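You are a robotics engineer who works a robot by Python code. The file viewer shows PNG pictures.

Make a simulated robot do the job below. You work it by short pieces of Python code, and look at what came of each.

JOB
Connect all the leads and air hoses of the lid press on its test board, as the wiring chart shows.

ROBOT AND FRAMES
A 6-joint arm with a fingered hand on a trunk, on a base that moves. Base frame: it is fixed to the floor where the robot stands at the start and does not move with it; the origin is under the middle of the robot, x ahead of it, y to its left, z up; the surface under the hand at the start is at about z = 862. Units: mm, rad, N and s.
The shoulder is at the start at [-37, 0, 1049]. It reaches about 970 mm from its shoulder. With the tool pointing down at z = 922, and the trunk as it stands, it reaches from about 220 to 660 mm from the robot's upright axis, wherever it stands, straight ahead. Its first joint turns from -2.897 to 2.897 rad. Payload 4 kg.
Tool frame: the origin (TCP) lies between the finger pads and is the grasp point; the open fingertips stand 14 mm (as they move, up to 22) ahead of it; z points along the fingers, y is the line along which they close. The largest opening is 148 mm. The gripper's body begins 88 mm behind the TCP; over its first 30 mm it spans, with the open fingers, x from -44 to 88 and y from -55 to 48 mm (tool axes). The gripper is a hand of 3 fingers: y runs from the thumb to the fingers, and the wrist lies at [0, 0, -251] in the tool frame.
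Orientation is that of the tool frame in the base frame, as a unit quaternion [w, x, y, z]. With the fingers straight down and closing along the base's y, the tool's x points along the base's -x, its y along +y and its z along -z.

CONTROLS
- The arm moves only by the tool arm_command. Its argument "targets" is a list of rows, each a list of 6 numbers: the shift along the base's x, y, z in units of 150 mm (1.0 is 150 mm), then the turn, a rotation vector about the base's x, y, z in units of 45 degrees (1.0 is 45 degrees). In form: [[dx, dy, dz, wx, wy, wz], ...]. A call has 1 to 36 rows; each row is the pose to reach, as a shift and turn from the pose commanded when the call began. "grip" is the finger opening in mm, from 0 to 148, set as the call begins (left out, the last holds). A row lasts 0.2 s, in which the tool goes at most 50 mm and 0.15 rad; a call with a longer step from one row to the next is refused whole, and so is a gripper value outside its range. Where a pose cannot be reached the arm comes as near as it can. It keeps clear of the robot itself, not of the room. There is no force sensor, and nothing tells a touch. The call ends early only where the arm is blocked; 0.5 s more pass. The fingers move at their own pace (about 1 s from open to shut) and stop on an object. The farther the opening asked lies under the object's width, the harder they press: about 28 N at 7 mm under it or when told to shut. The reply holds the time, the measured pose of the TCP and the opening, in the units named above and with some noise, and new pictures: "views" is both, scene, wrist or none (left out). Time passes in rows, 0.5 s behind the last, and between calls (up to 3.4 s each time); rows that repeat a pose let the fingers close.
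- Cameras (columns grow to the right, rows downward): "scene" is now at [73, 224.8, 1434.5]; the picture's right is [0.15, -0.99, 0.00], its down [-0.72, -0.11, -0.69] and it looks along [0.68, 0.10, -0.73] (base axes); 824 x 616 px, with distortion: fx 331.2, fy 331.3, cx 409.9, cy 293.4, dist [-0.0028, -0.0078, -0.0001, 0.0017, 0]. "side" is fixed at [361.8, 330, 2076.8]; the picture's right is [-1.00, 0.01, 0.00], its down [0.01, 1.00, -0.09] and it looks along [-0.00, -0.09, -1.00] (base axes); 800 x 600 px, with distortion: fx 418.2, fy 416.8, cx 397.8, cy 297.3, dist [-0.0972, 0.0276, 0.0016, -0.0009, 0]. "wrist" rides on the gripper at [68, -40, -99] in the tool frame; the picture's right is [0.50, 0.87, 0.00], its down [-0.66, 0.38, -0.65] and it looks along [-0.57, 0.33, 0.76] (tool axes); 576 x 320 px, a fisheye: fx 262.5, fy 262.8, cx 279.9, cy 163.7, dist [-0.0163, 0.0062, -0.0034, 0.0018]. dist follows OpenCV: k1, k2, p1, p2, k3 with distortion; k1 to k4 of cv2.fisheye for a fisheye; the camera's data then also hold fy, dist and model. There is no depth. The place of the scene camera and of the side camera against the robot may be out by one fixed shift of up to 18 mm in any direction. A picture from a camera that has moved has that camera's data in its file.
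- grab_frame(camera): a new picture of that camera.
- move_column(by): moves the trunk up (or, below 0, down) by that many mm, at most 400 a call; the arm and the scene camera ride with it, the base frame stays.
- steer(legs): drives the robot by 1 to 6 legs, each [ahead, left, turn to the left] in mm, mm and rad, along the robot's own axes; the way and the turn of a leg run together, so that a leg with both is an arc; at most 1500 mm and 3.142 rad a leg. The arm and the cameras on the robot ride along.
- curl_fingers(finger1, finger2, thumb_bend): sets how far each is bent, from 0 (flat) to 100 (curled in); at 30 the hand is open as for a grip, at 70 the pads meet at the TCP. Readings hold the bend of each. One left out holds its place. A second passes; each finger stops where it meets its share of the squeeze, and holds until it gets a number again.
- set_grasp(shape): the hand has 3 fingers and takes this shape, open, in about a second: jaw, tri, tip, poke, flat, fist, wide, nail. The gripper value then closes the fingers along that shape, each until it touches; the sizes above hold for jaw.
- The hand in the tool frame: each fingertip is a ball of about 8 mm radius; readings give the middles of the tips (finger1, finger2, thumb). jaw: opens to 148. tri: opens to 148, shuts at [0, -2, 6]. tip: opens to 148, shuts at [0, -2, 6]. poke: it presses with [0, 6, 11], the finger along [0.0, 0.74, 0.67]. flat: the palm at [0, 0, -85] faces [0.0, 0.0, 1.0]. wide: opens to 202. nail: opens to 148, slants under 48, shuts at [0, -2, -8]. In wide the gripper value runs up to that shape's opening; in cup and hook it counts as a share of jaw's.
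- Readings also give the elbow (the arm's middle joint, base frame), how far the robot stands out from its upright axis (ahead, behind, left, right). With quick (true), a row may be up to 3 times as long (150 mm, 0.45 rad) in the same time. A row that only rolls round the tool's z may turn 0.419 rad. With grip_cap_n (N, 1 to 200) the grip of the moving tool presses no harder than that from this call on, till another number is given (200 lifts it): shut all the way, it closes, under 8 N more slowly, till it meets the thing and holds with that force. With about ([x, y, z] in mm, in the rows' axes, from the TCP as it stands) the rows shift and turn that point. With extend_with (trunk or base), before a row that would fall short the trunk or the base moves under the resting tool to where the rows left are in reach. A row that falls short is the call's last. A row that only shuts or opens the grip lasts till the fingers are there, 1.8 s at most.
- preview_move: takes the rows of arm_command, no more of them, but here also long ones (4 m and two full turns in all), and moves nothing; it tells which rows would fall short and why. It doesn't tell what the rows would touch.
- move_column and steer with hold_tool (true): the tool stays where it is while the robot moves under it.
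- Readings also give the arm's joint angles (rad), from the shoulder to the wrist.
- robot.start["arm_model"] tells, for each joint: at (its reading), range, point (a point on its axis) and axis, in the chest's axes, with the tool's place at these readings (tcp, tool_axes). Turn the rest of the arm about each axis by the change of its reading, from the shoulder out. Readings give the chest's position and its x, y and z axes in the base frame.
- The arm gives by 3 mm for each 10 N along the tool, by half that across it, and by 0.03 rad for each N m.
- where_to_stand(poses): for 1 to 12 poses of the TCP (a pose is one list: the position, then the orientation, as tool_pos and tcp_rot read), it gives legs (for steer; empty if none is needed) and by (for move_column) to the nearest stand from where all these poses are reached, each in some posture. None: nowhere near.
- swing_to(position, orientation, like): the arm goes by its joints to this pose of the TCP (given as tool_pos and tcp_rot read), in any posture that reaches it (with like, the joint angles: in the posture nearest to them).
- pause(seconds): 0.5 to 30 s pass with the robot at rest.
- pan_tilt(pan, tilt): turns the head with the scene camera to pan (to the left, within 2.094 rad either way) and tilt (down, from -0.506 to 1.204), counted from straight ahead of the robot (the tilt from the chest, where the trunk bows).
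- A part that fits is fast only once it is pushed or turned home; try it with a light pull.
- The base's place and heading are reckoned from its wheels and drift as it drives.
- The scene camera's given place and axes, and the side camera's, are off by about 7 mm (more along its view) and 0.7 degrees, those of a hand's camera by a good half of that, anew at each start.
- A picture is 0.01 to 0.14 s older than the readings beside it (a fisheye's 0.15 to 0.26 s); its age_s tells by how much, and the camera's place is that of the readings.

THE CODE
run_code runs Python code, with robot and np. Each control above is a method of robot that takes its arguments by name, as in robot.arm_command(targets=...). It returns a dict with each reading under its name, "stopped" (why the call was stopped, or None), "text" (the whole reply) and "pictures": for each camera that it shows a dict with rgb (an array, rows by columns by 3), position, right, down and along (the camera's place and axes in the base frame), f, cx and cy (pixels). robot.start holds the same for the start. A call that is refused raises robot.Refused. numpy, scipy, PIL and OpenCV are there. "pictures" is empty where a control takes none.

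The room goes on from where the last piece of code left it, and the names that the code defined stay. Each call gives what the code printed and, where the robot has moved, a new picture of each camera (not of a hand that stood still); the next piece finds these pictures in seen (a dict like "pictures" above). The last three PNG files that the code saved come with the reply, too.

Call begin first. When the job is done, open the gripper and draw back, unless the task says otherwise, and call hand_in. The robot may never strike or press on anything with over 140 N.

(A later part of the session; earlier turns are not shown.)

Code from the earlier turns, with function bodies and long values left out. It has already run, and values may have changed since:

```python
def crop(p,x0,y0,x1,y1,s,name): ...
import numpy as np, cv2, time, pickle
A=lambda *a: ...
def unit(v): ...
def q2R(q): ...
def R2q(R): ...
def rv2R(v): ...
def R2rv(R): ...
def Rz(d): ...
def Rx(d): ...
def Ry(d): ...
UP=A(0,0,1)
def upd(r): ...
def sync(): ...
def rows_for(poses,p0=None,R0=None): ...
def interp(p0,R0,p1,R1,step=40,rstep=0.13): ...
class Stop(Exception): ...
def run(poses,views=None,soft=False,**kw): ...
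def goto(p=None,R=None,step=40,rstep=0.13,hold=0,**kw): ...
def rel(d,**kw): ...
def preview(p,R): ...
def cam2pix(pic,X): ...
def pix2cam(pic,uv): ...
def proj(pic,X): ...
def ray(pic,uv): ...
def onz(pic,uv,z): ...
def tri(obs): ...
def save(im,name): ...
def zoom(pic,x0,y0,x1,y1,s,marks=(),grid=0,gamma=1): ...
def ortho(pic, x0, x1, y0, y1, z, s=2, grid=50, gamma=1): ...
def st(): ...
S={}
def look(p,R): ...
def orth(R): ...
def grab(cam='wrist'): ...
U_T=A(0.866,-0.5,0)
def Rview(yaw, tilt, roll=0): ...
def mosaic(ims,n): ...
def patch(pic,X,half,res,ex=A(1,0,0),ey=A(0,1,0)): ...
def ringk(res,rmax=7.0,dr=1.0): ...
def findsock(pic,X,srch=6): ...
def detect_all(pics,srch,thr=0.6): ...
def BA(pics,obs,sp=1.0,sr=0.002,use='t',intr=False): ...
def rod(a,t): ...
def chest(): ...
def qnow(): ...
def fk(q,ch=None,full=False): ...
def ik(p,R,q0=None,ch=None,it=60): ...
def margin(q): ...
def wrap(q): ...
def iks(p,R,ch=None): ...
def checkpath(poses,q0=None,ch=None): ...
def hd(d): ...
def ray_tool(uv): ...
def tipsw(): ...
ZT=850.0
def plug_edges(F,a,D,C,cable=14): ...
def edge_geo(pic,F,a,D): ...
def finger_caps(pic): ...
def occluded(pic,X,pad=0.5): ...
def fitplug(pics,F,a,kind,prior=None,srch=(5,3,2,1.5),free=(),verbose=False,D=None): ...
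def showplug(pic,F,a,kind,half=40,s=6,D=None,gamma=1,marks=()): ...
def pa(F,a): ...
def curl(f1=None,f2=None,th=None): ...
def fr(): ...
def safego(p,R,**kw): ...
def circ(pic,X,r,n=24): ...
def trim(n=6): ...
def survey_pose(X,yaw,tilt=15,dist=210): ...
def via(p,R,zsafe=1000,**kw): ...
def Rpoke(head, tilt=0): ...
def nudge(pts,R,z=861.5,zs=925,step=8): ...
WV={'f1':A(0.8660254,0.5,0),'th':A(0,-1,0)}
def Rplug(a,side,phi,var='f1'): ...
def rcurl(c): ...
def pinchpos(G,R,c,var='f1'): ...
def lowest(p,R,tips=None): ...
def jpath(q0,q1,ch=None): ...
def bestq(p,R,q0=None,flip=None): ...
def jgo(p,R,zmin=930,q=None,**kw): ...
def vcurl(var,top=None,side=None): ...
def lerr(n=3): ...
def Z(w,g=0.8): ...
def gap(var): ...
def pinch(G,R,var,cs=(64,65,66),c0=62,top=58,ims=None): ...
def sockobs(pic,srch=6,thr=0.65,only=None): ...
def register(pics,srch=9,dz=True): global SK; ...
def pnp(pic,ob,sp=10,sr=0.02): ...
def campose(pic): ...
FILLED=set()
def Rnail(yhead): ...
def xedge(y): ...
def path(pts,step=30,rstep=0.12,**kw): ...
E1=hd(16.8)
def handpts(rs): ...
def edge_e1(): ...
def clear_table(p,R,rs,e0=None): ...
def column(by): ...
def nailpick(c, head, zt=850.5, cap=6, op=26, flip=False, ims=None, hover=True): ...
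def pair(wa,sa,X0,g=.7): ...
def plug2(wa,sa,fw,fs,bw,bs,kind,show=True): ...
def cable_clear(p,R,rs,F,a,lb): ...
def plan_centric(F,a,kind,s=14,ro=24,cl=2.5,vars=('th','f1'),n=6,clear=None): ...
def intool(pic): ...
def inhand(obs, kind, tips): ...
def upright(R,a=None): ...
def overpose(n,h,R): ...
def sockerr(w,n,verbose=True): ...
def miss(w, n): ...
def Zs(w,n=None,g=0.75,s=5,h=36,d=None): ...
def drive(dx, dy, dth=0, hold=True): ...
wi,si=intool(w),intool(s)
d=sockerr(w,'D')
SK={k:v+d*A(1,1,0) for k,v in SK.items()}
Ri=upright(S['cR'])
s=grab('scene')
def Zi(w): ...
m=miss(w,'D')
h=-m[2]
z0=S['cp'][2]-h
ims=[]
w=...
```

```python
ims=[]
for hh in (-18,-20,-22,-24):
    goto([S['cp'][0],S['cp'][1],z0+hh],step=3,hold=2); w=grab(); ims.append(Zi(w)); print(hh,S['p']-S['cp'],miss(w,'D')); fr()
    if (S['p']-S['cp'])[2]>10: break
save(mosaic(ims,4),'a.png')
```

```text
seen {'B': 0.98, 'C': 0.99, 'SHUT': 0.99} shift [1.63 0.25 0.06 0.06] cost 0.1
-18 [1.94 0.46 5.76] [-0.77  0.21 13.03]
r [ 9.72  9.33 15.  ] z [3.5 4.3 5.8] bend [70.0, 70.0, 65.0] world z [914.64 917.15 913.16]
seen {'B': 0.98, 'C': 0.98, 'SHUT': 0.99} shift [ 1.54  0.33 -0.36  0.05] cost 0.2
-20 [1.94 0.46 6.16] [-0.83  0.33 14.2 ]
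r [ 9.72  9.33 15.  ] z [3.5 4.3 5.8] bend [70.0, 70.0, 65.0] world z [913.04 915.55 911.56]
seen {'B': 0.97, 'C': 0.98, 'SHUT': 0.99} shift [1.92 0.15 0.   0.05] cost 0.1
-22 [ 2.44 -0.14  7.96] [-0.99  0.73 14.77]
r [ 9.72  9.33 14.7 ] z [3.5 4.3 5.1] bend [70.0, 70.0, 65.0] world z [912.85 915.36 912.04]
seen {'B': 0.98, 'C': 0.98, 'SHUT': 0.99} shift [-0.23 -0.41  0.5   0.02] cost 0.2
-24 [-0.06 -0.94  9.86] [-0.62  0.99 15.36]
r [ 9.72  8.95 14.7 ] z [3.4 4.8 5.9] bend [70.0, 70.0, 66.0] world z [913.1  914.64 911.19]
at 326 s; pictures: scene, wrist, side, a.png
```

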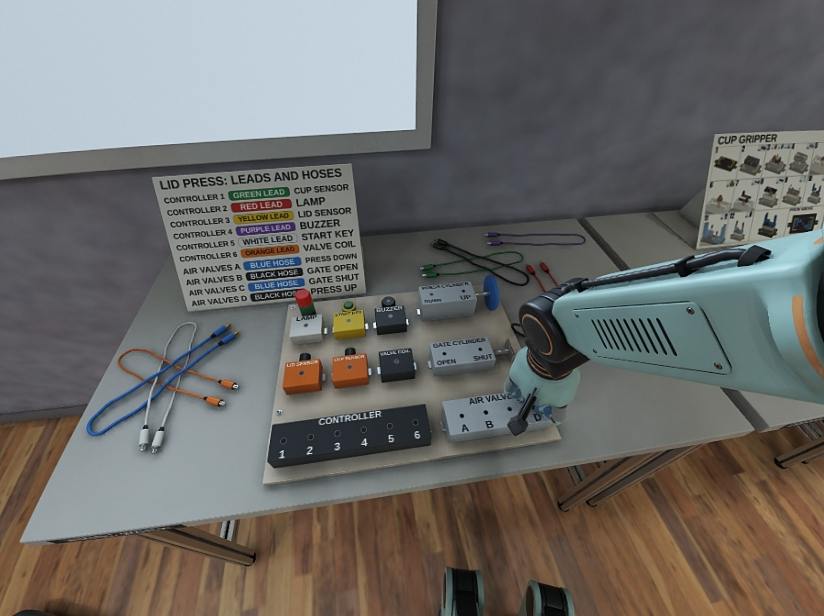

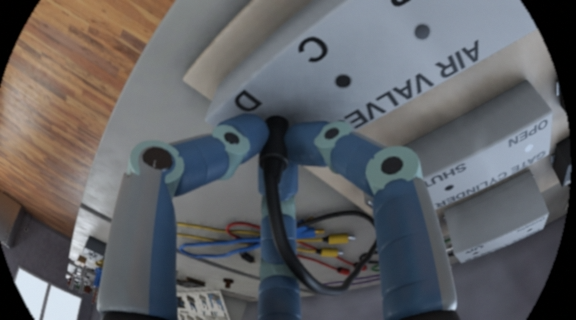

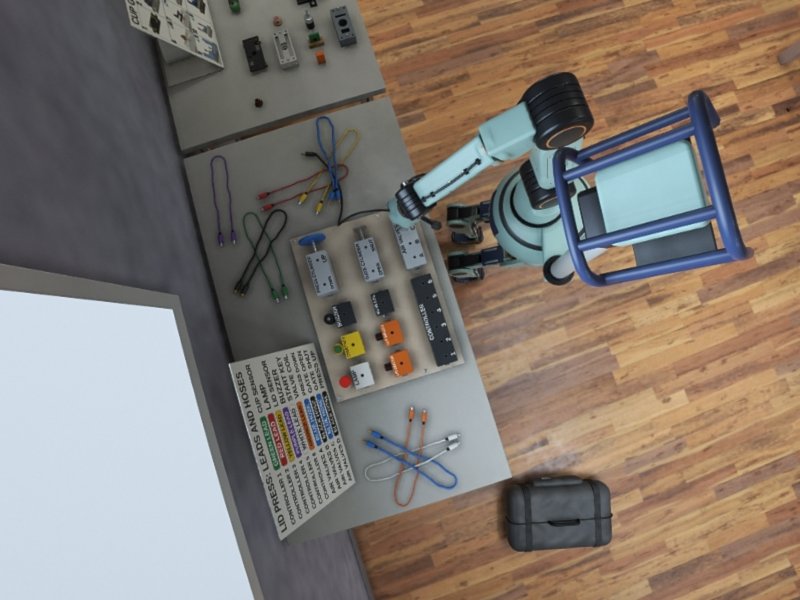

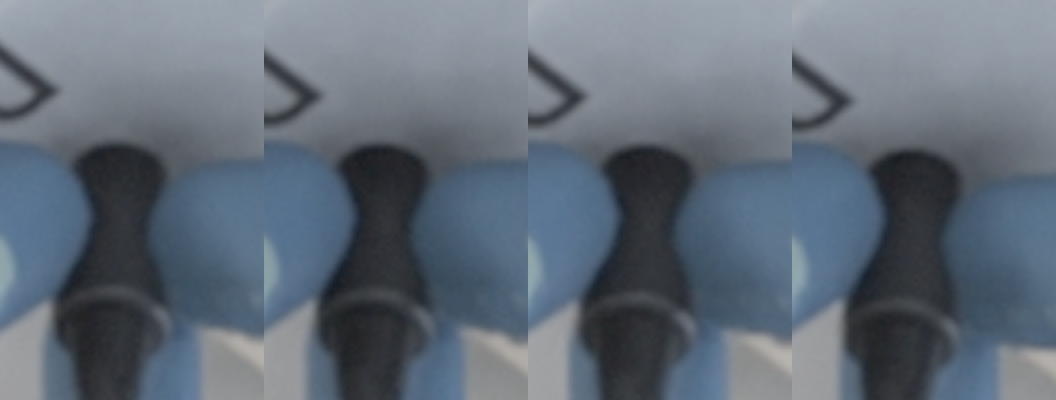

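```python
ims=[]
for hh in (-14,-11,-13):
    goto([S['cp'][0],S['cp'][1],z0+hh],step=3,hold=2); w=grab(); ims.append(Zi(w)); print(hh,S['p']-S['cp'],miss(w,'D'))
goto(grip=30,hold=4); w=grab(); ims.append(Zi(w))
Rr=S['cR']; print('thumb dir',Rr@WV['th'],'cam dir',Rr@U_T)
rel(A(0,0,30),step=10,hold=1); w=grab(); ims.append(Zi(w))
save(mosaic(ims,5),'a.png')
```

```text
seen {'B': 0.98, 'C': 0.98, 'SHUT': 0.99} shift [ 1.14 -0.43 -0.01  0.06] cost 0.1
-14 [ 0.74 -1.34  0.96] [ 0.12  1.33 13.74]
seen {'B': 0.98, 'C': 0.98, 'SHUT': 0.99} shift [ 1.45 -0.13 -0.11  0.02] cost 0.1
-11 [ 0.84 -1.14 -1.34] [ 0.34  1.46 12.94]
seen {'B': 0.98, 'C': 0.98, 'SHUT': 0.99} shift [ 1.07  0.24 -0.43  0.03] cost 0.2
-13 [ 1.04 -0.74  0.16] [-0.25  1.45 13.12]
thumb dir [-0.85 -0.53 -0.04] cam dir [-0.87  0.46 -0.18]
at 331 s; pictures: scene, wrist, side, a.png
```

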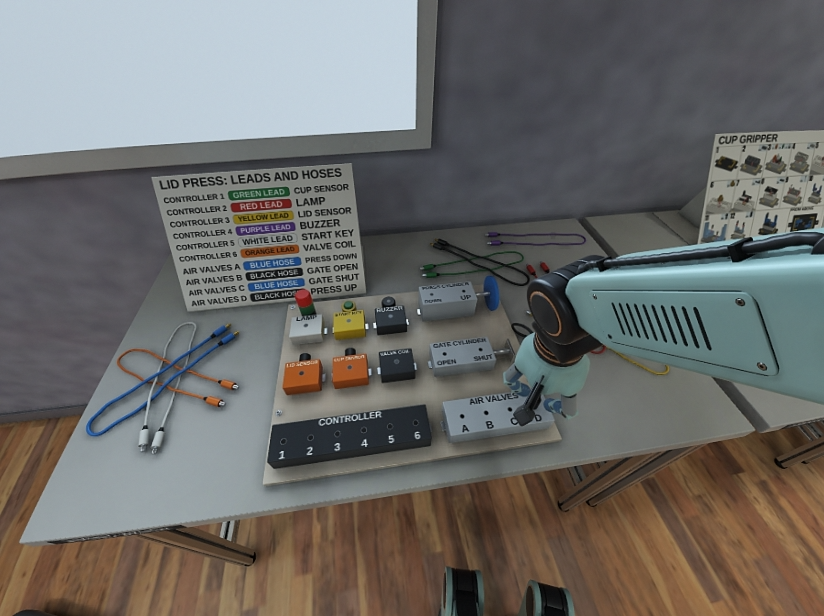

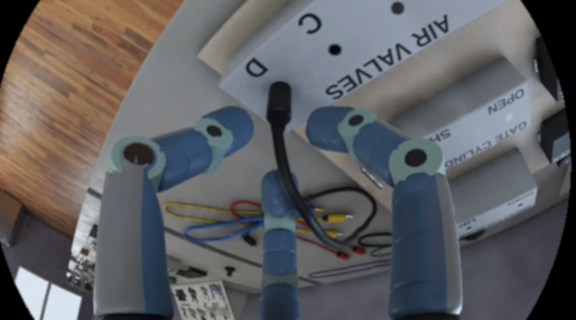

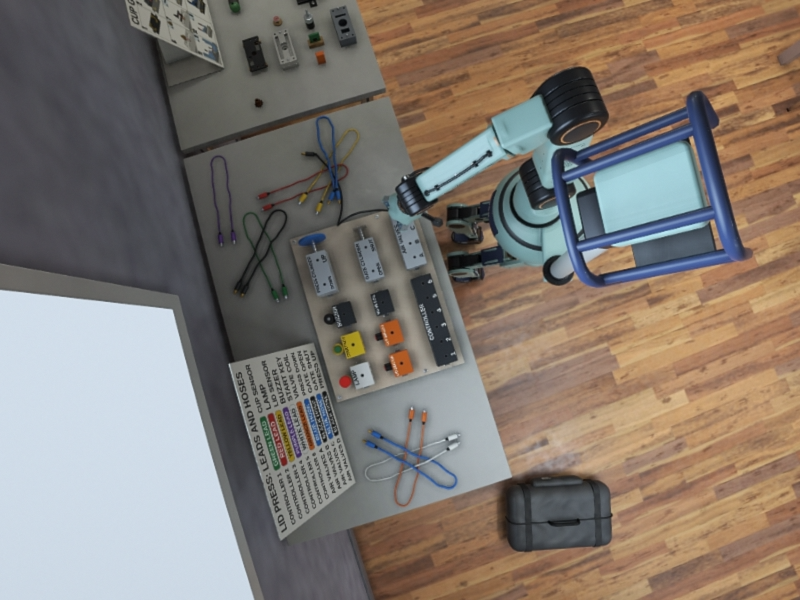

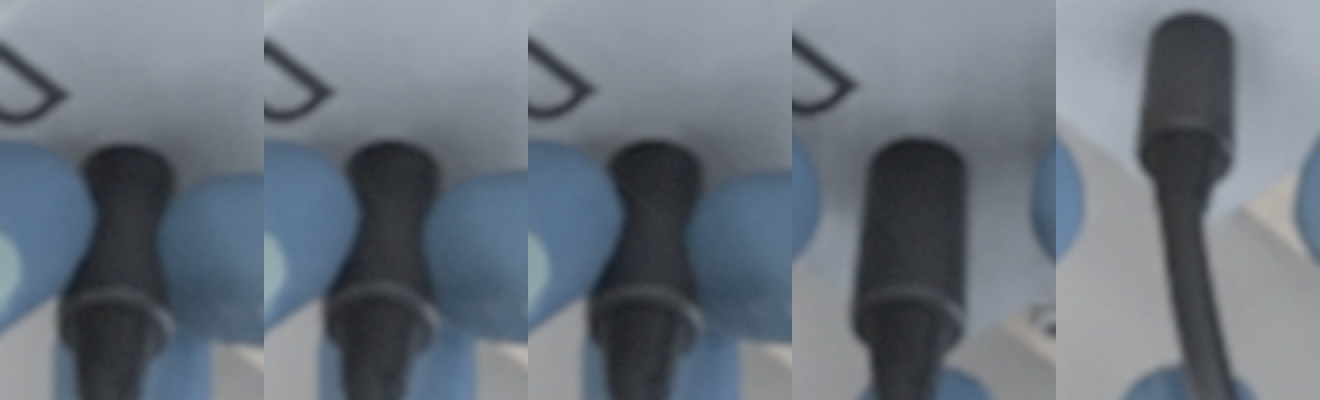

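```python
FILLED.add('D')
goto(grip=44,hold=2)
path([(S['cp']+A(-20,-18,15),S['cR']),(S['cp']+A(-30,-45,50),S['cR']),(S['cp']+A(-10,-70,110),S['cR'])],step=15)
goto(grip=148)
def seatview(pic,n,kind,half=30,s=8,g=0.7):
    return showplug(pic,SK[n],-UP,kind,half=half,s=s,gamma=g)
p,R=survey_pose(SK['D']+A(0,0,10),70,-15,200); print(p)
safego(p+A(0,0,40),R,hold=2); w=grab(); s=grab('scene')
d=sockerr(w,'D'); w['tp']=w['tp']-d
save(np.hstack([seatview(w,'D','hose'),seatview(s,'D','hose',20,12)]),'a.png')
```

```text
[328.14 -58.04 967.44]
seen {'A': 0.98, 'B': 0.98, 'C': 0.99} shift [1.34 0.19 0.18 0.04] cost 0.1
at 340 s; pictures: scene, wrist, side, a.png
```

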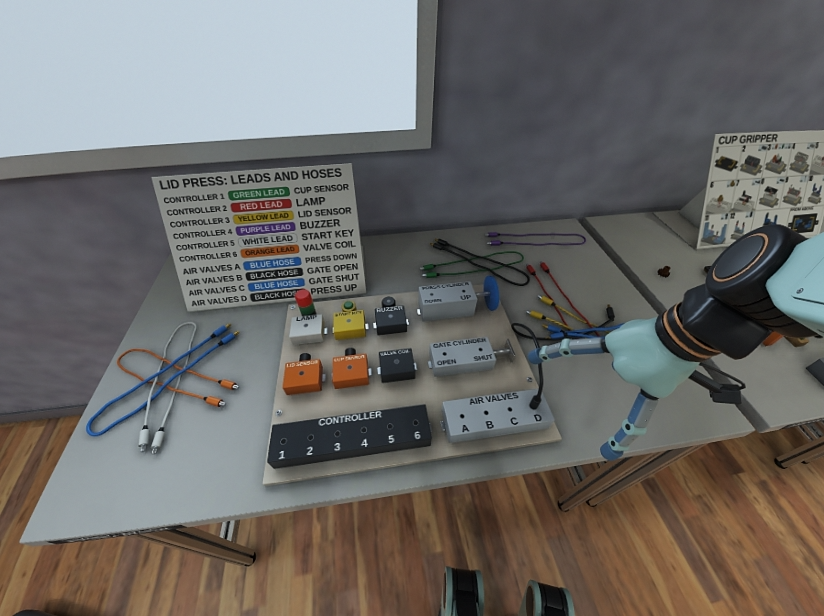

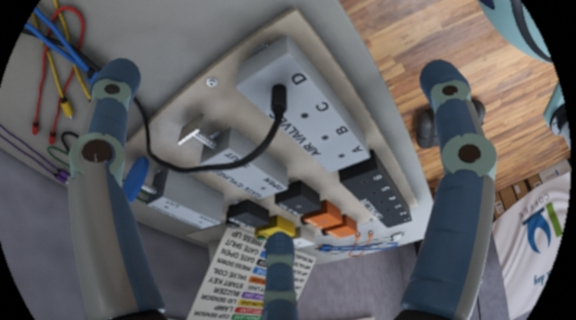

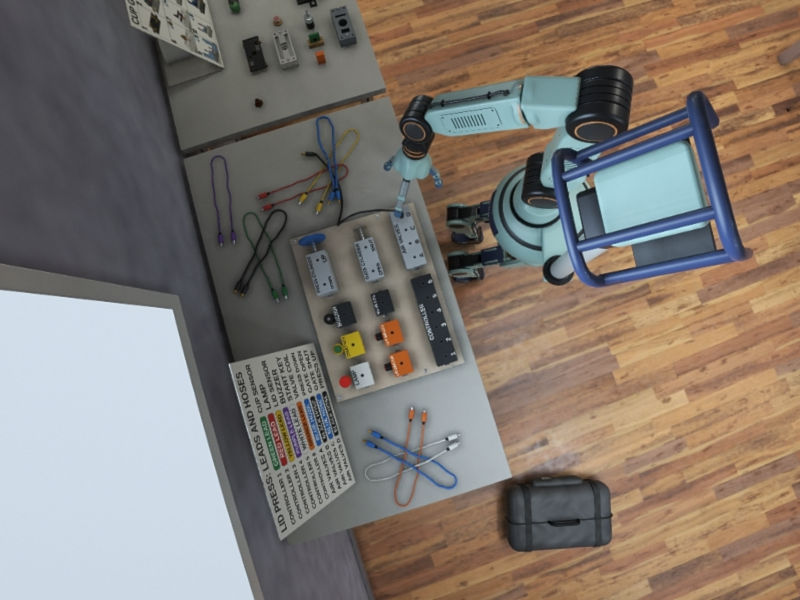

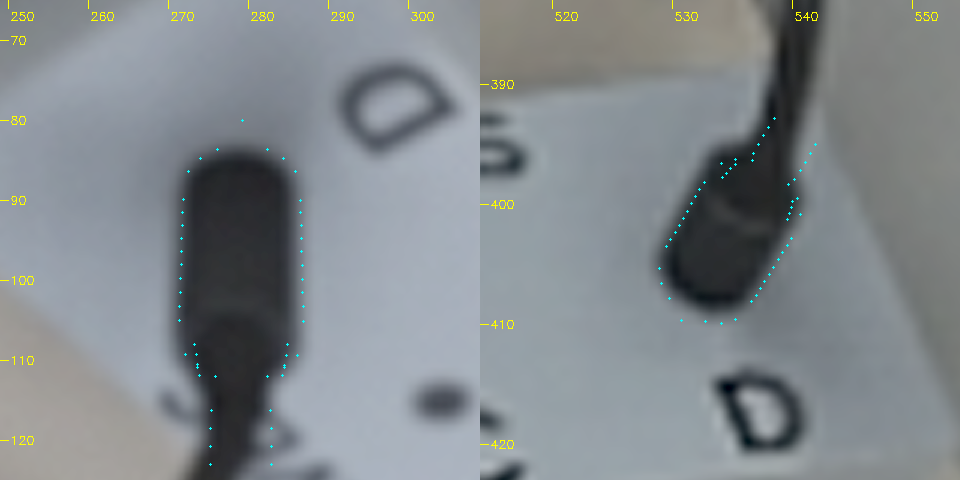

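```python
def plan(x0=250,x1=950,y0=-420,y1=250,s=1.6,name='a.png',z=856,grid=50):
    sp=grab('scene'); S['sp']=sp; save(ortho(sp,x0,x1,y0,y1,z,s,grid,gamma=0.85),name); return sp
safego([330,-330,1080],Rview(60,0))
plan(280,800,-400,100,2.4);
```

```text
at 342 s; pictures: scene, wrist, side, a.png
```

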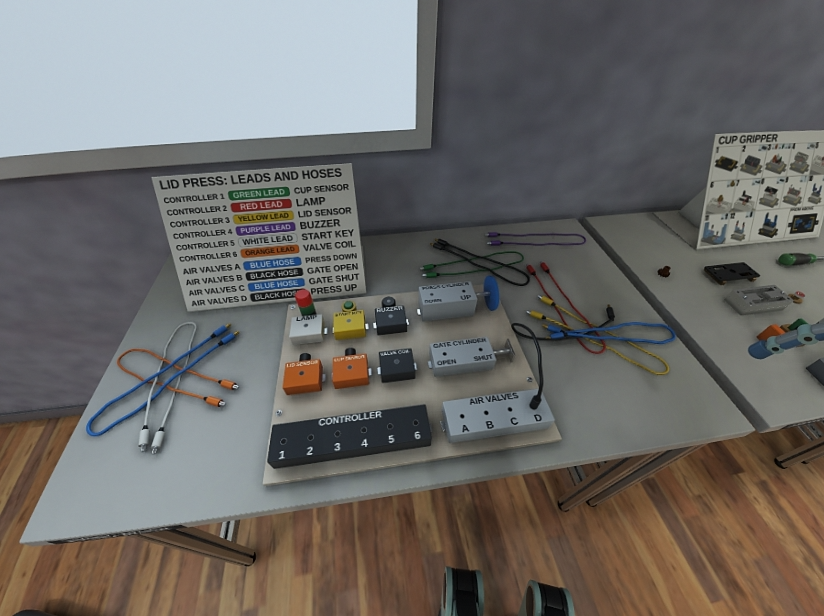

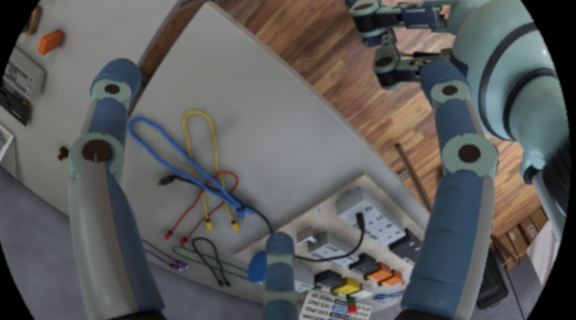

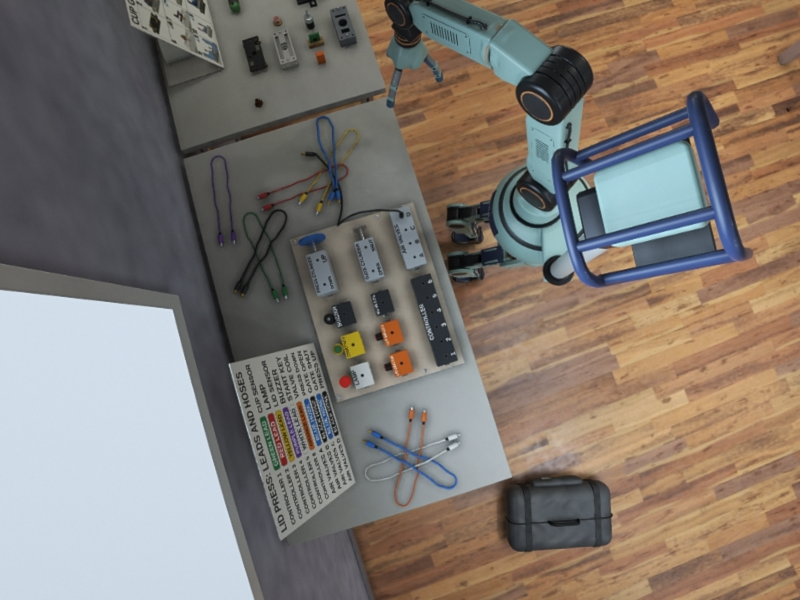

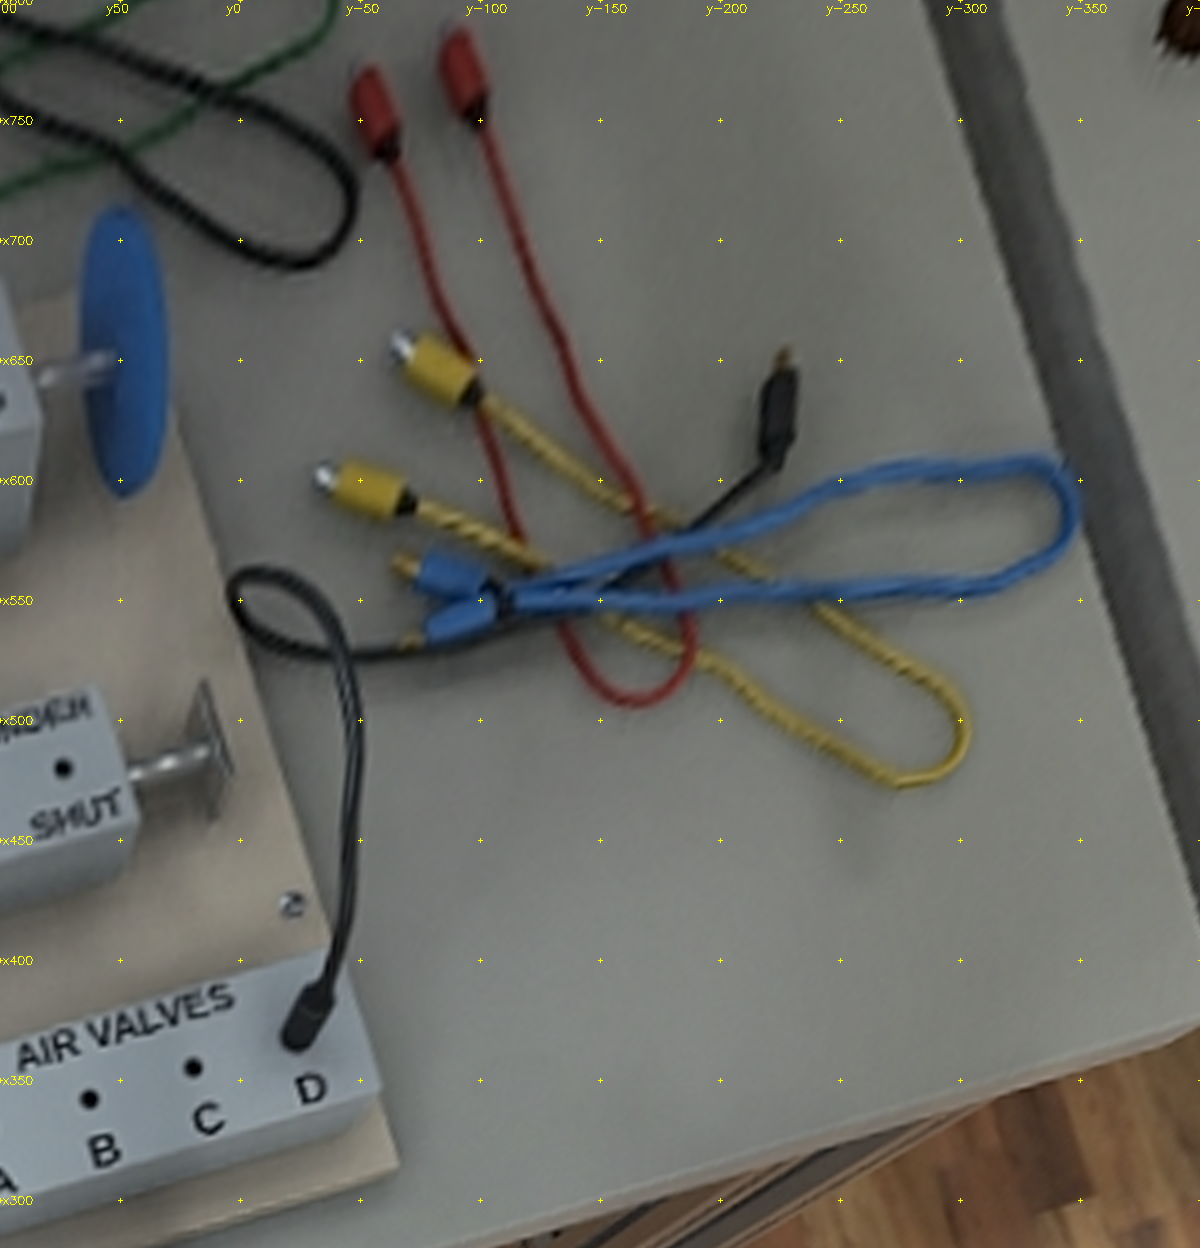

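```python
drive(60,-20,hold=False)
p,R=survey_pose([580,-170,862],0,0,230); print(p)
safego([p[0],p[1]-30,1050],R); safego(p+A(0,-20,10),R,hold=2); wa=grab()
save(ortho(wa,480,680,-290,-30,862,5,20,gamma=0.8),'a.png')
```

```text
[69.7, -80.4, -0.002] [390.5, -348.2, 1082.9] [0.724, 0.054, 0.0, 1.702, 0.124, 1.253, -2.847]
[ 529.75 -170.2   957.86]
at 347 s; pictures: scene, wrist, side, a.png
```

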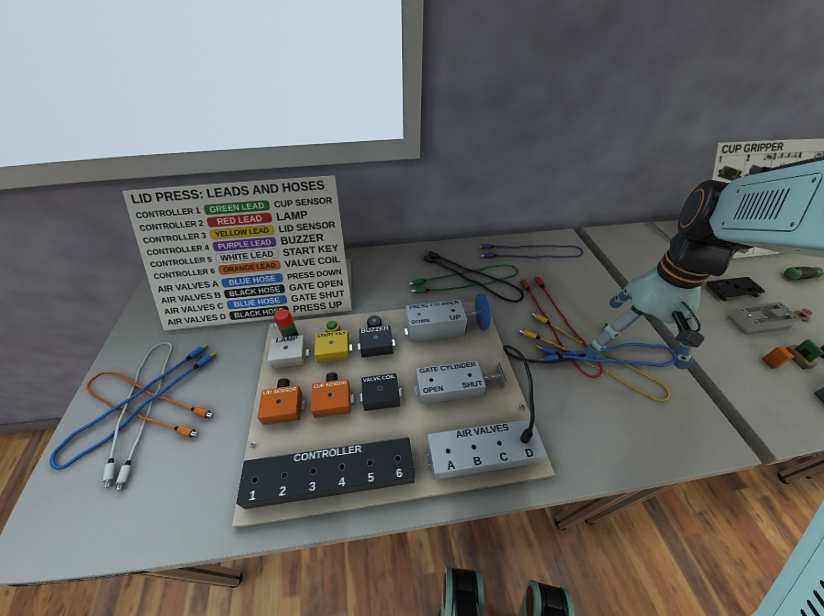

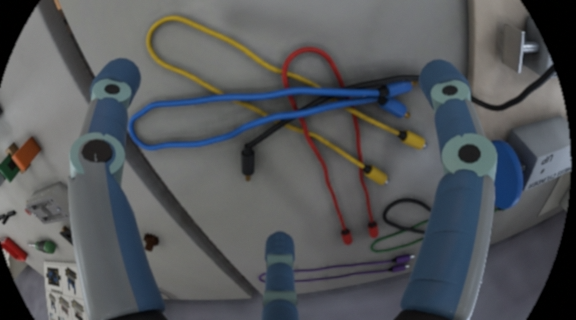

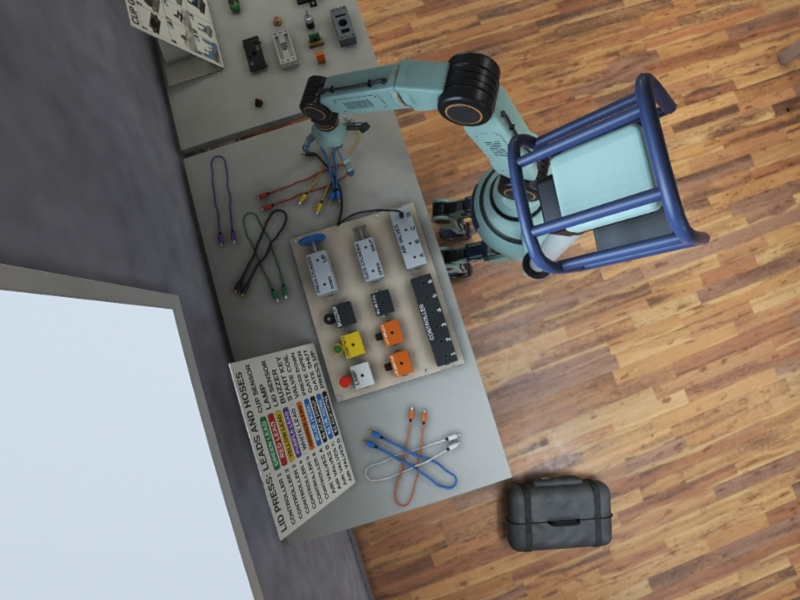

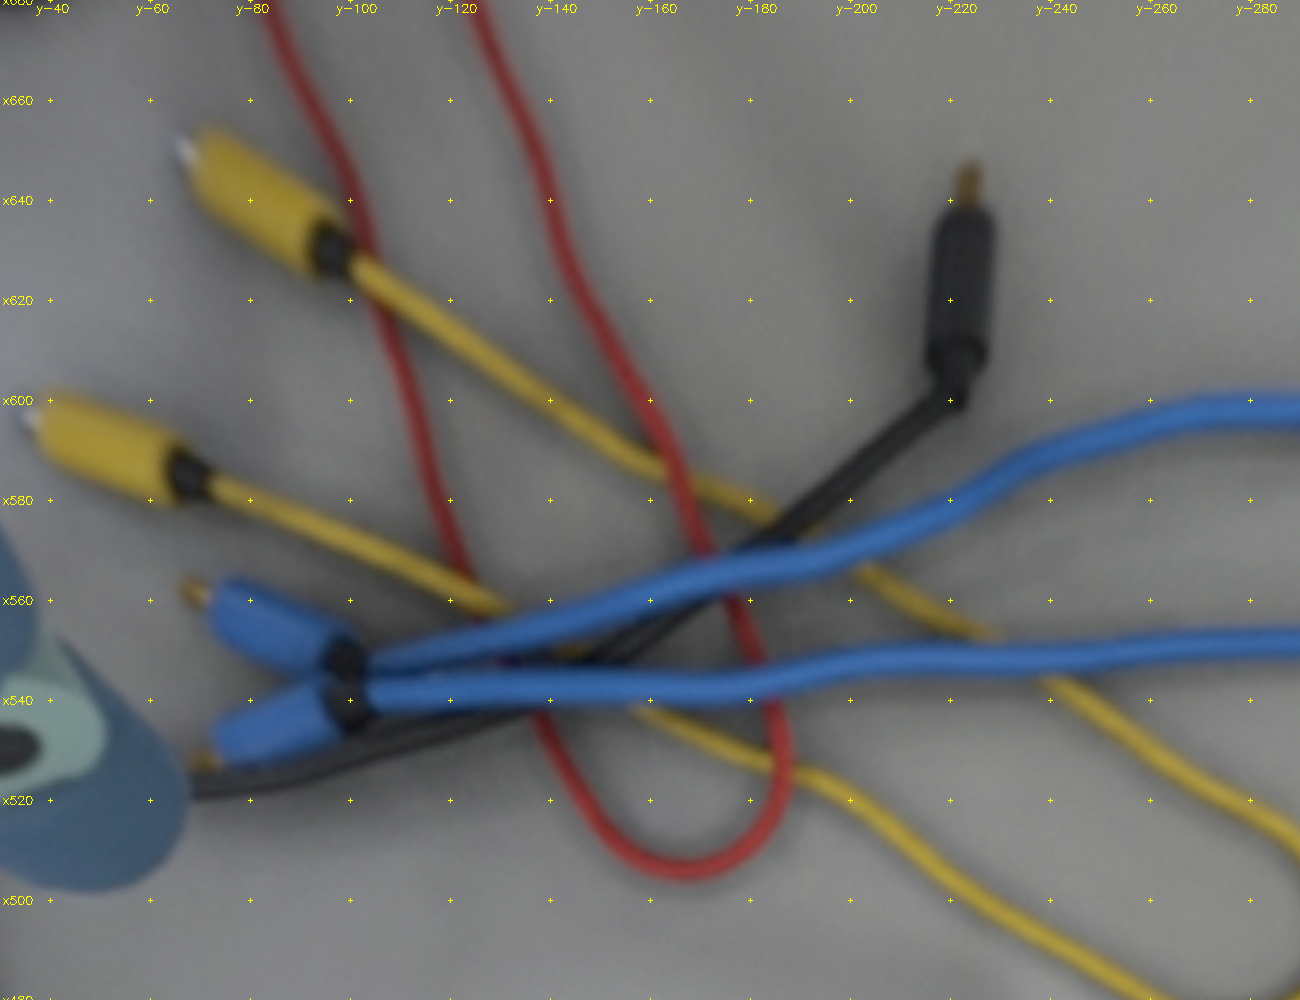

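```python
upd(robot.set_grasp(shape='poke'))
R=Rpoke(60,0); print(iks(A(615,-270,865),R))
nudge([(618,-268),(570,-262)],R,z=859)
upd(robot.set_grasp(shape='nail'))
def hover(c,head,flip=False,h=70,name='a.png',z=858,half=55):
    R=Rnail(head+(-90 if flip else 90)); p=A(c[0],c[1],ZT+h)+R@(12*U_T)
    jgo(p,R,zmin=890,hold=2); w=grab(); S['hw']=w
    x,y=round(c[0]/10)*10,round(c[1]/10)*10
    save(ortho(w,x-half,x+half,y-half-10,y+half+10,z,6,10,gamma=0.75),name); return w
rel([0,0,30])
for f in (False,True): print(iks(A(622,-222,852),Rnail(-3+(-90 if f else 90))))
w=hover((622,-222),-3,True)
```

```text
[array([ 0.32,  0.66,  1.31,  0.07,  1.  , -1.4 ]), array([ 0.32,  0.66,  1.31, -3.07, -1.  ,  1.74])]
down err [-1.95  0.26  1.8 ]
end err [0.55 0.26 2.6 ]
[array([ 0.24,  0.66,  1.35,  0.05,  0.96, -1.79]), array([ 0.24,  0.66,  1.35, -3.09, -0.96,  1.35])]
[array([0.24, 0.66, 1.35, 0.05, 0.96, 1.35]), array([ 0.24,  0.66,  1.35, -3.09, -0.96, -1.79])]
at 362 s; pictures: scene, wrist, side, a.png
```

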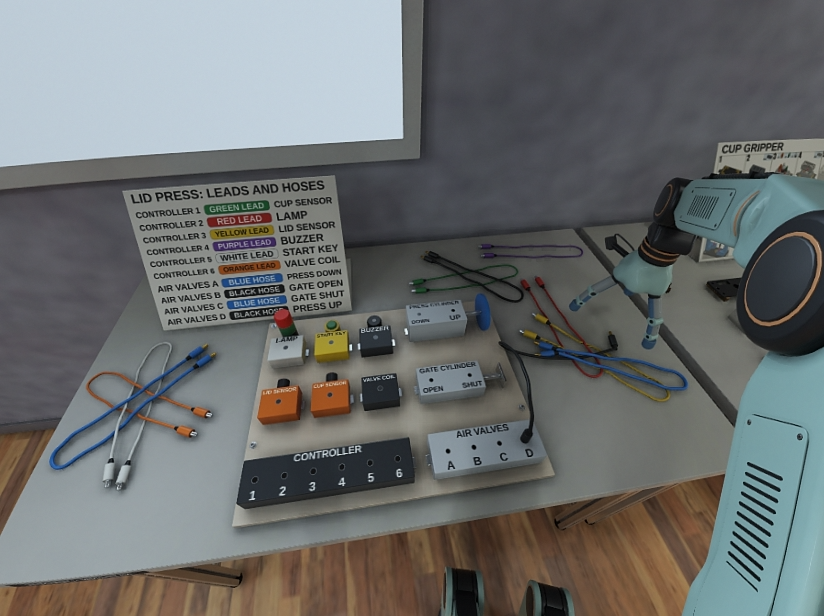

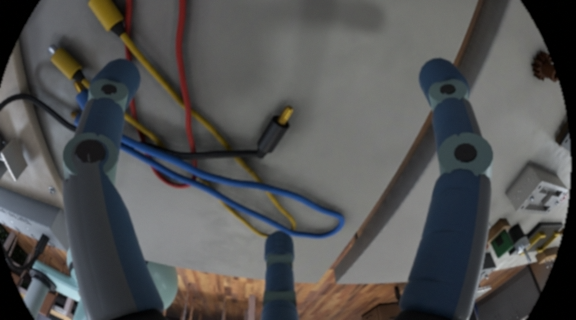

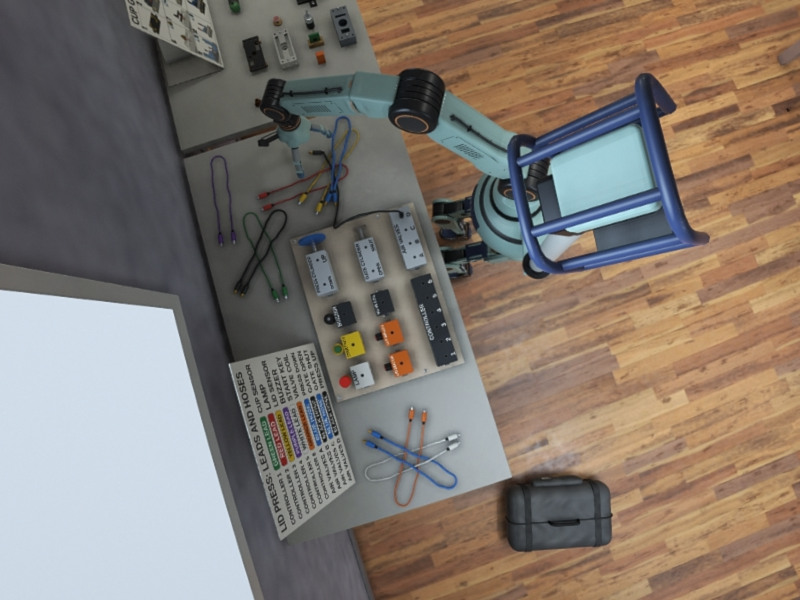

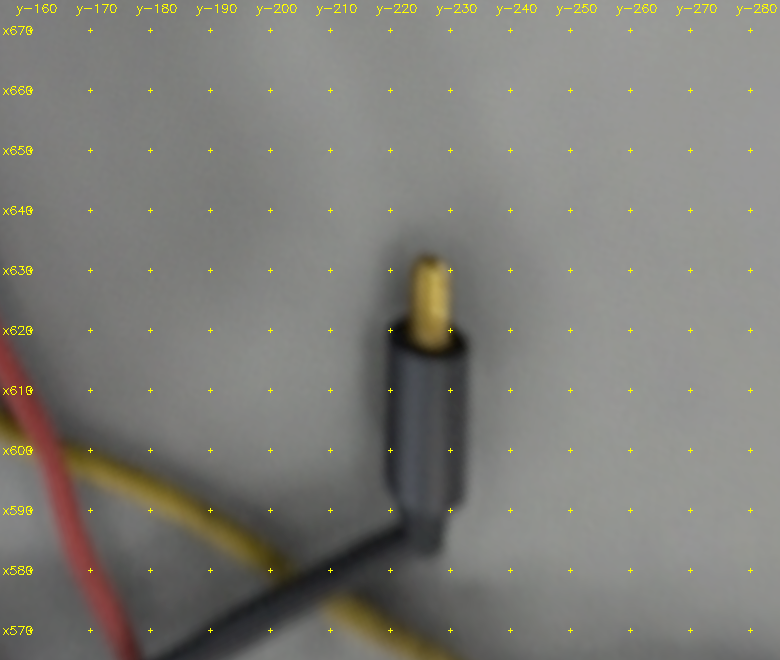

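```python
ims=[]
nailpick((606.5,-226.2),-2,zt=849.5,flip=True,ims=ims)
rel([0,0,24],step=8); R=S['cR']
path([([655,-180,890],R),([665,-110,905],R),([660,-90,950],R)],step=20,hold=1) if False else path([([655,-180,890],R),([665,-110,905],R),([655,-90,950],R)],step=20)
w=grab(); ims.append(Z(w)); fr()
save(mosaic(ims,3),'b.png')
plan(400,760,-400,100,2);
```

```text
e [-0.74 -0.94 -1.9 ] down [ 0.26 -0.4   2.2 ]
r [20.65 20.81 21.  ] z [-7.6 -8.  -8.1] bend [68.0, 68.0, 56.0] world z [859.19 859.81 859.8 ]
width 16.9
r [15.45 14.31 16.6 ] z [-9.1 -8.9 -8.9] bend [72.0, 72.0, 58.0] world z [860.72 860.68 860.6 ]
r [14.88 15.24 16.6 ] z [-9.3 -9.  -8.9] bend [72.0, 72.0, 58.0] world z [957.57 957.16 957.07]
at 373 s; pictures: scene, wrist, side, b.png, a.png
```

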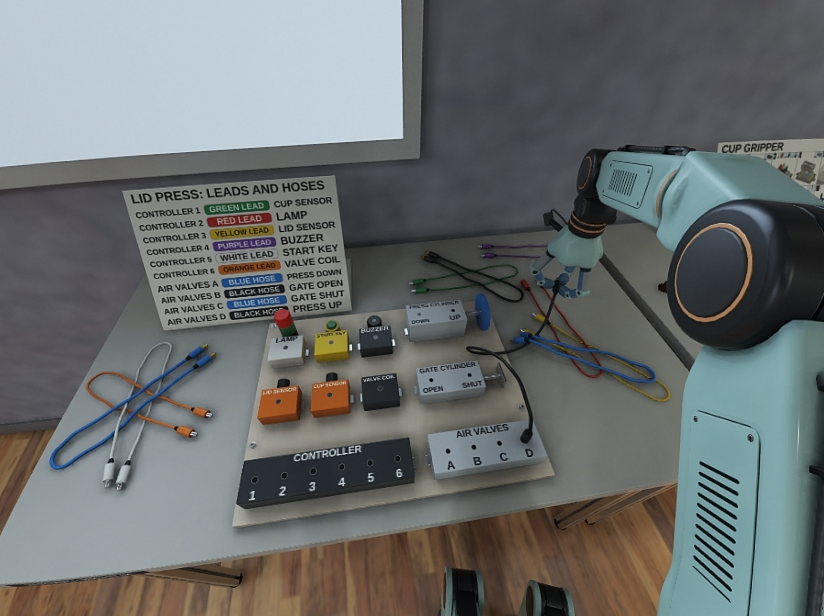

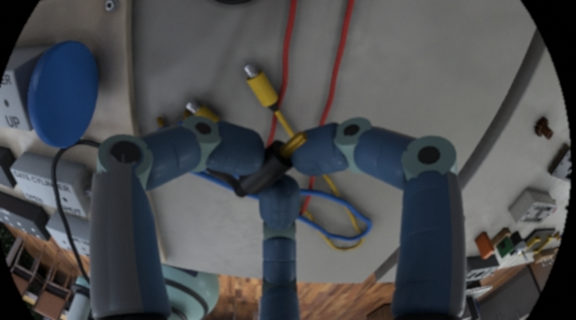

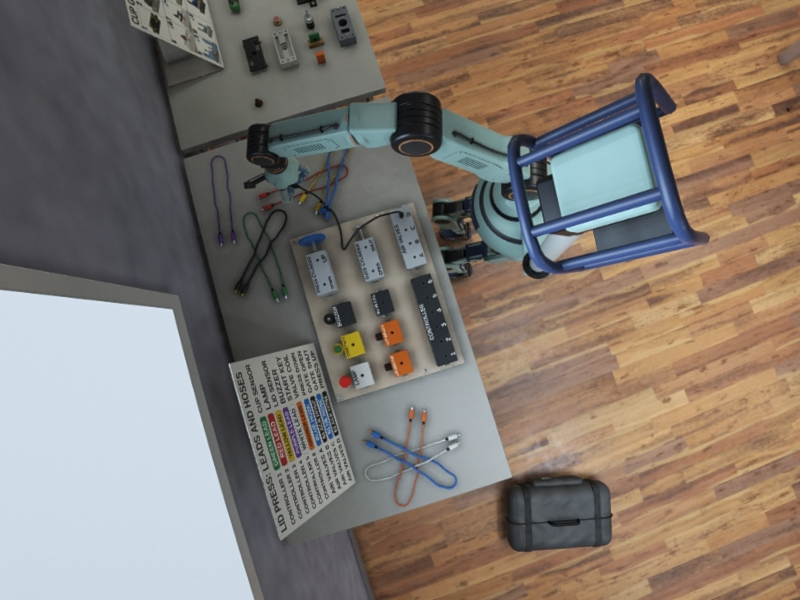

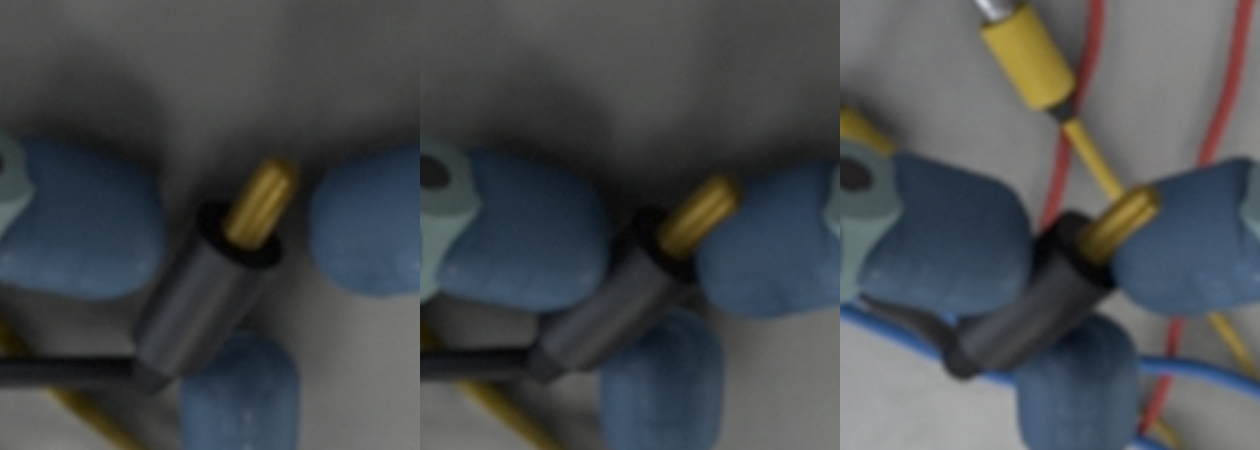

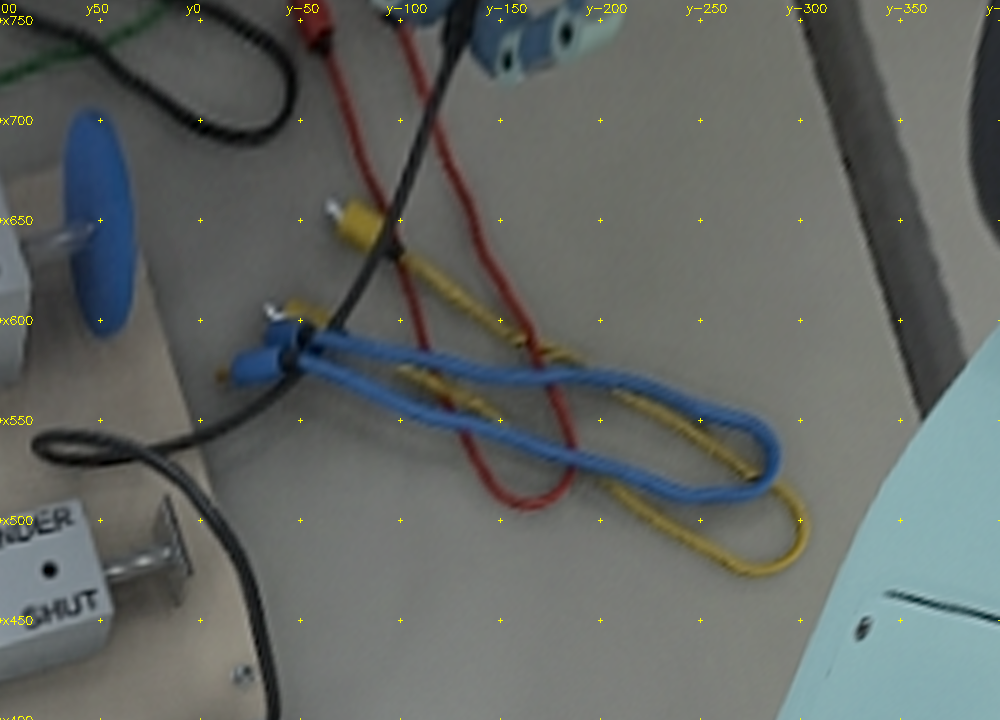

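```python
R=S['cR']
path([([610,-80,1050],R),([560,-60,1170],R)],step=25)
s=grab('scene'); save(zoom(s,440,200,720,460,4),'a.png'); fr()
```

```text
r [14.88 15.24 16.6 ] z [-9.3 -9.  -8.9] bend [72.0, 72.0, 58.0] world z [1178.07 1177.66 1177.57]
at 376 s; pictures: scene, wrist, side, a.png
```

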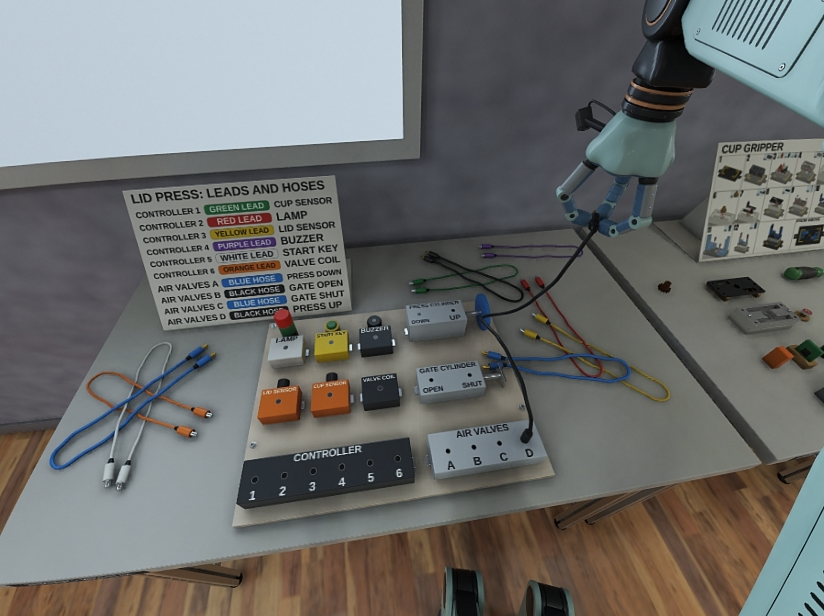

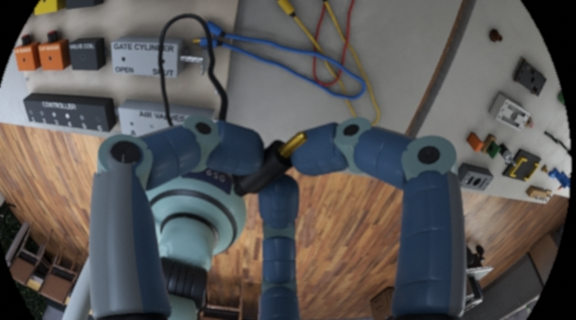

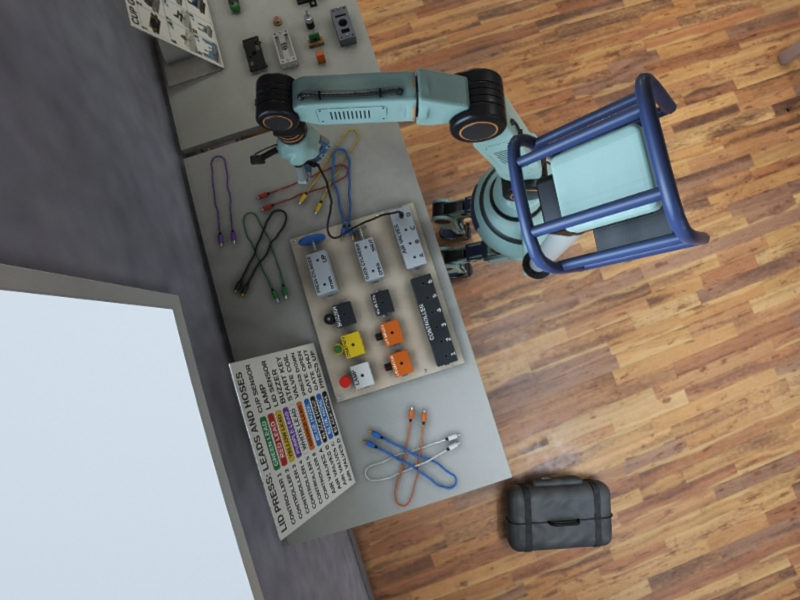

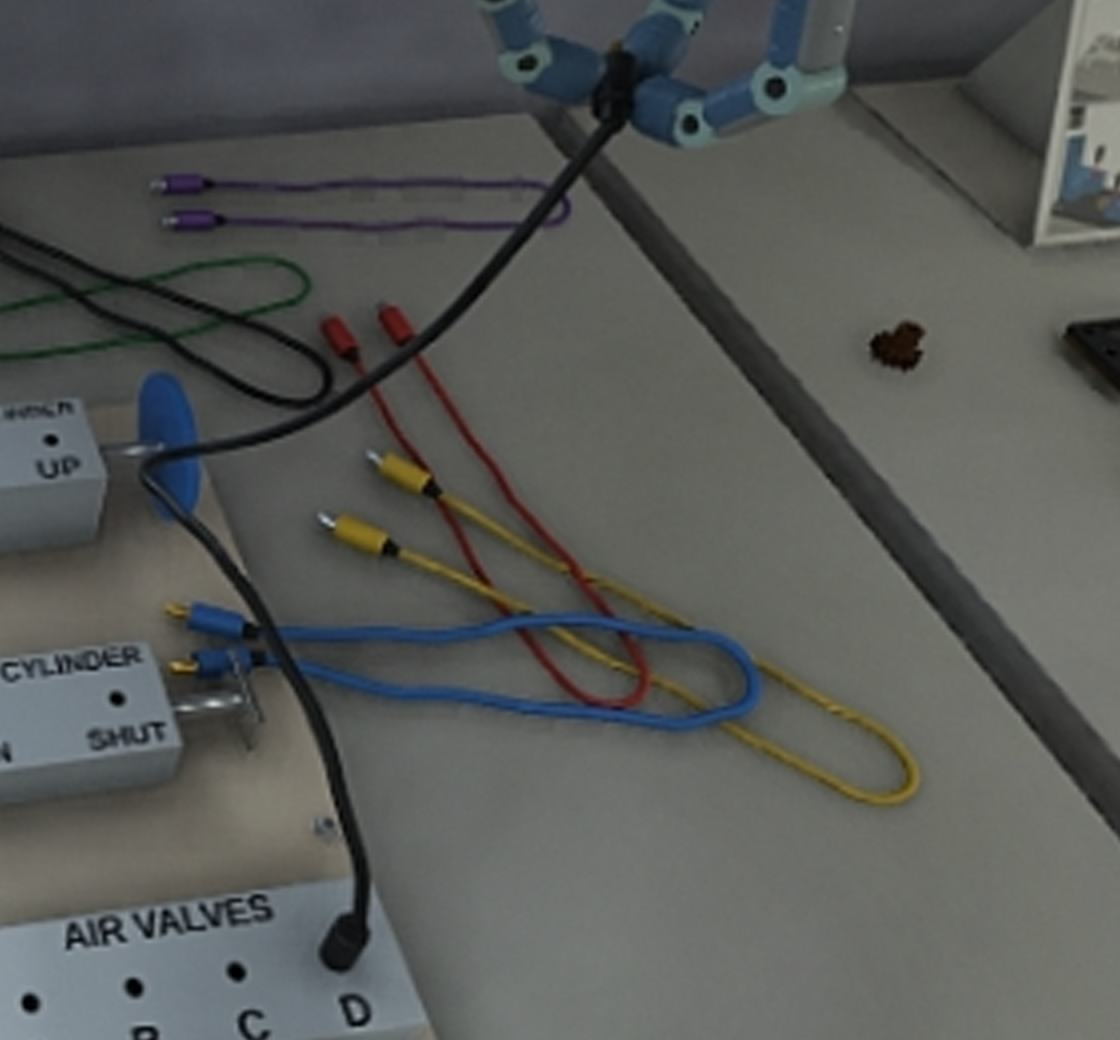

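```python
def Rn(head,flip): return Rnail(head+(-90 if flip else 90))
def edgept(y,out=0):
    x=(edge_e1()-y*E1[1])/E1[0]; return A(x,y,0)-out*E1
path([([500,-130,1080],Rn(-40,True)),([420,-160,980],Rn(-80,True))],step=30); st()
drive(7-69.7,170+80.4)
print(iks(edgept(-130,70)+A(0,0,840),Rn(-140,True)))
```

```text
p [ 420.9 -160.7  978.3] err [ 0.9 -0.7 -1.7] rerr [ 0.18 -0.15 -0.18] q [0.225, -0.01, 0.0, 2.061, 0.052, 0.909, 2.717] tips [[12.8, 7.6, -9.3], [-13.5, 7.1, -9.0], [-0.3, -16.6, -8.9]] t 379.0
[8.2, 172.1, -0.001] [424.6, -160.8, 977.4] [0.675, 0.417, 0.0, 1.456, 0.126, 1.126, 2.246]
[array([0.93, 0.34, 2.15, 0.27, 0.56, 2.86]), array([ 0.92,  0.34,  2.15, -2.87, -0.56, -0.28])]
at 385 s; pictures: scene, wrist, side
```

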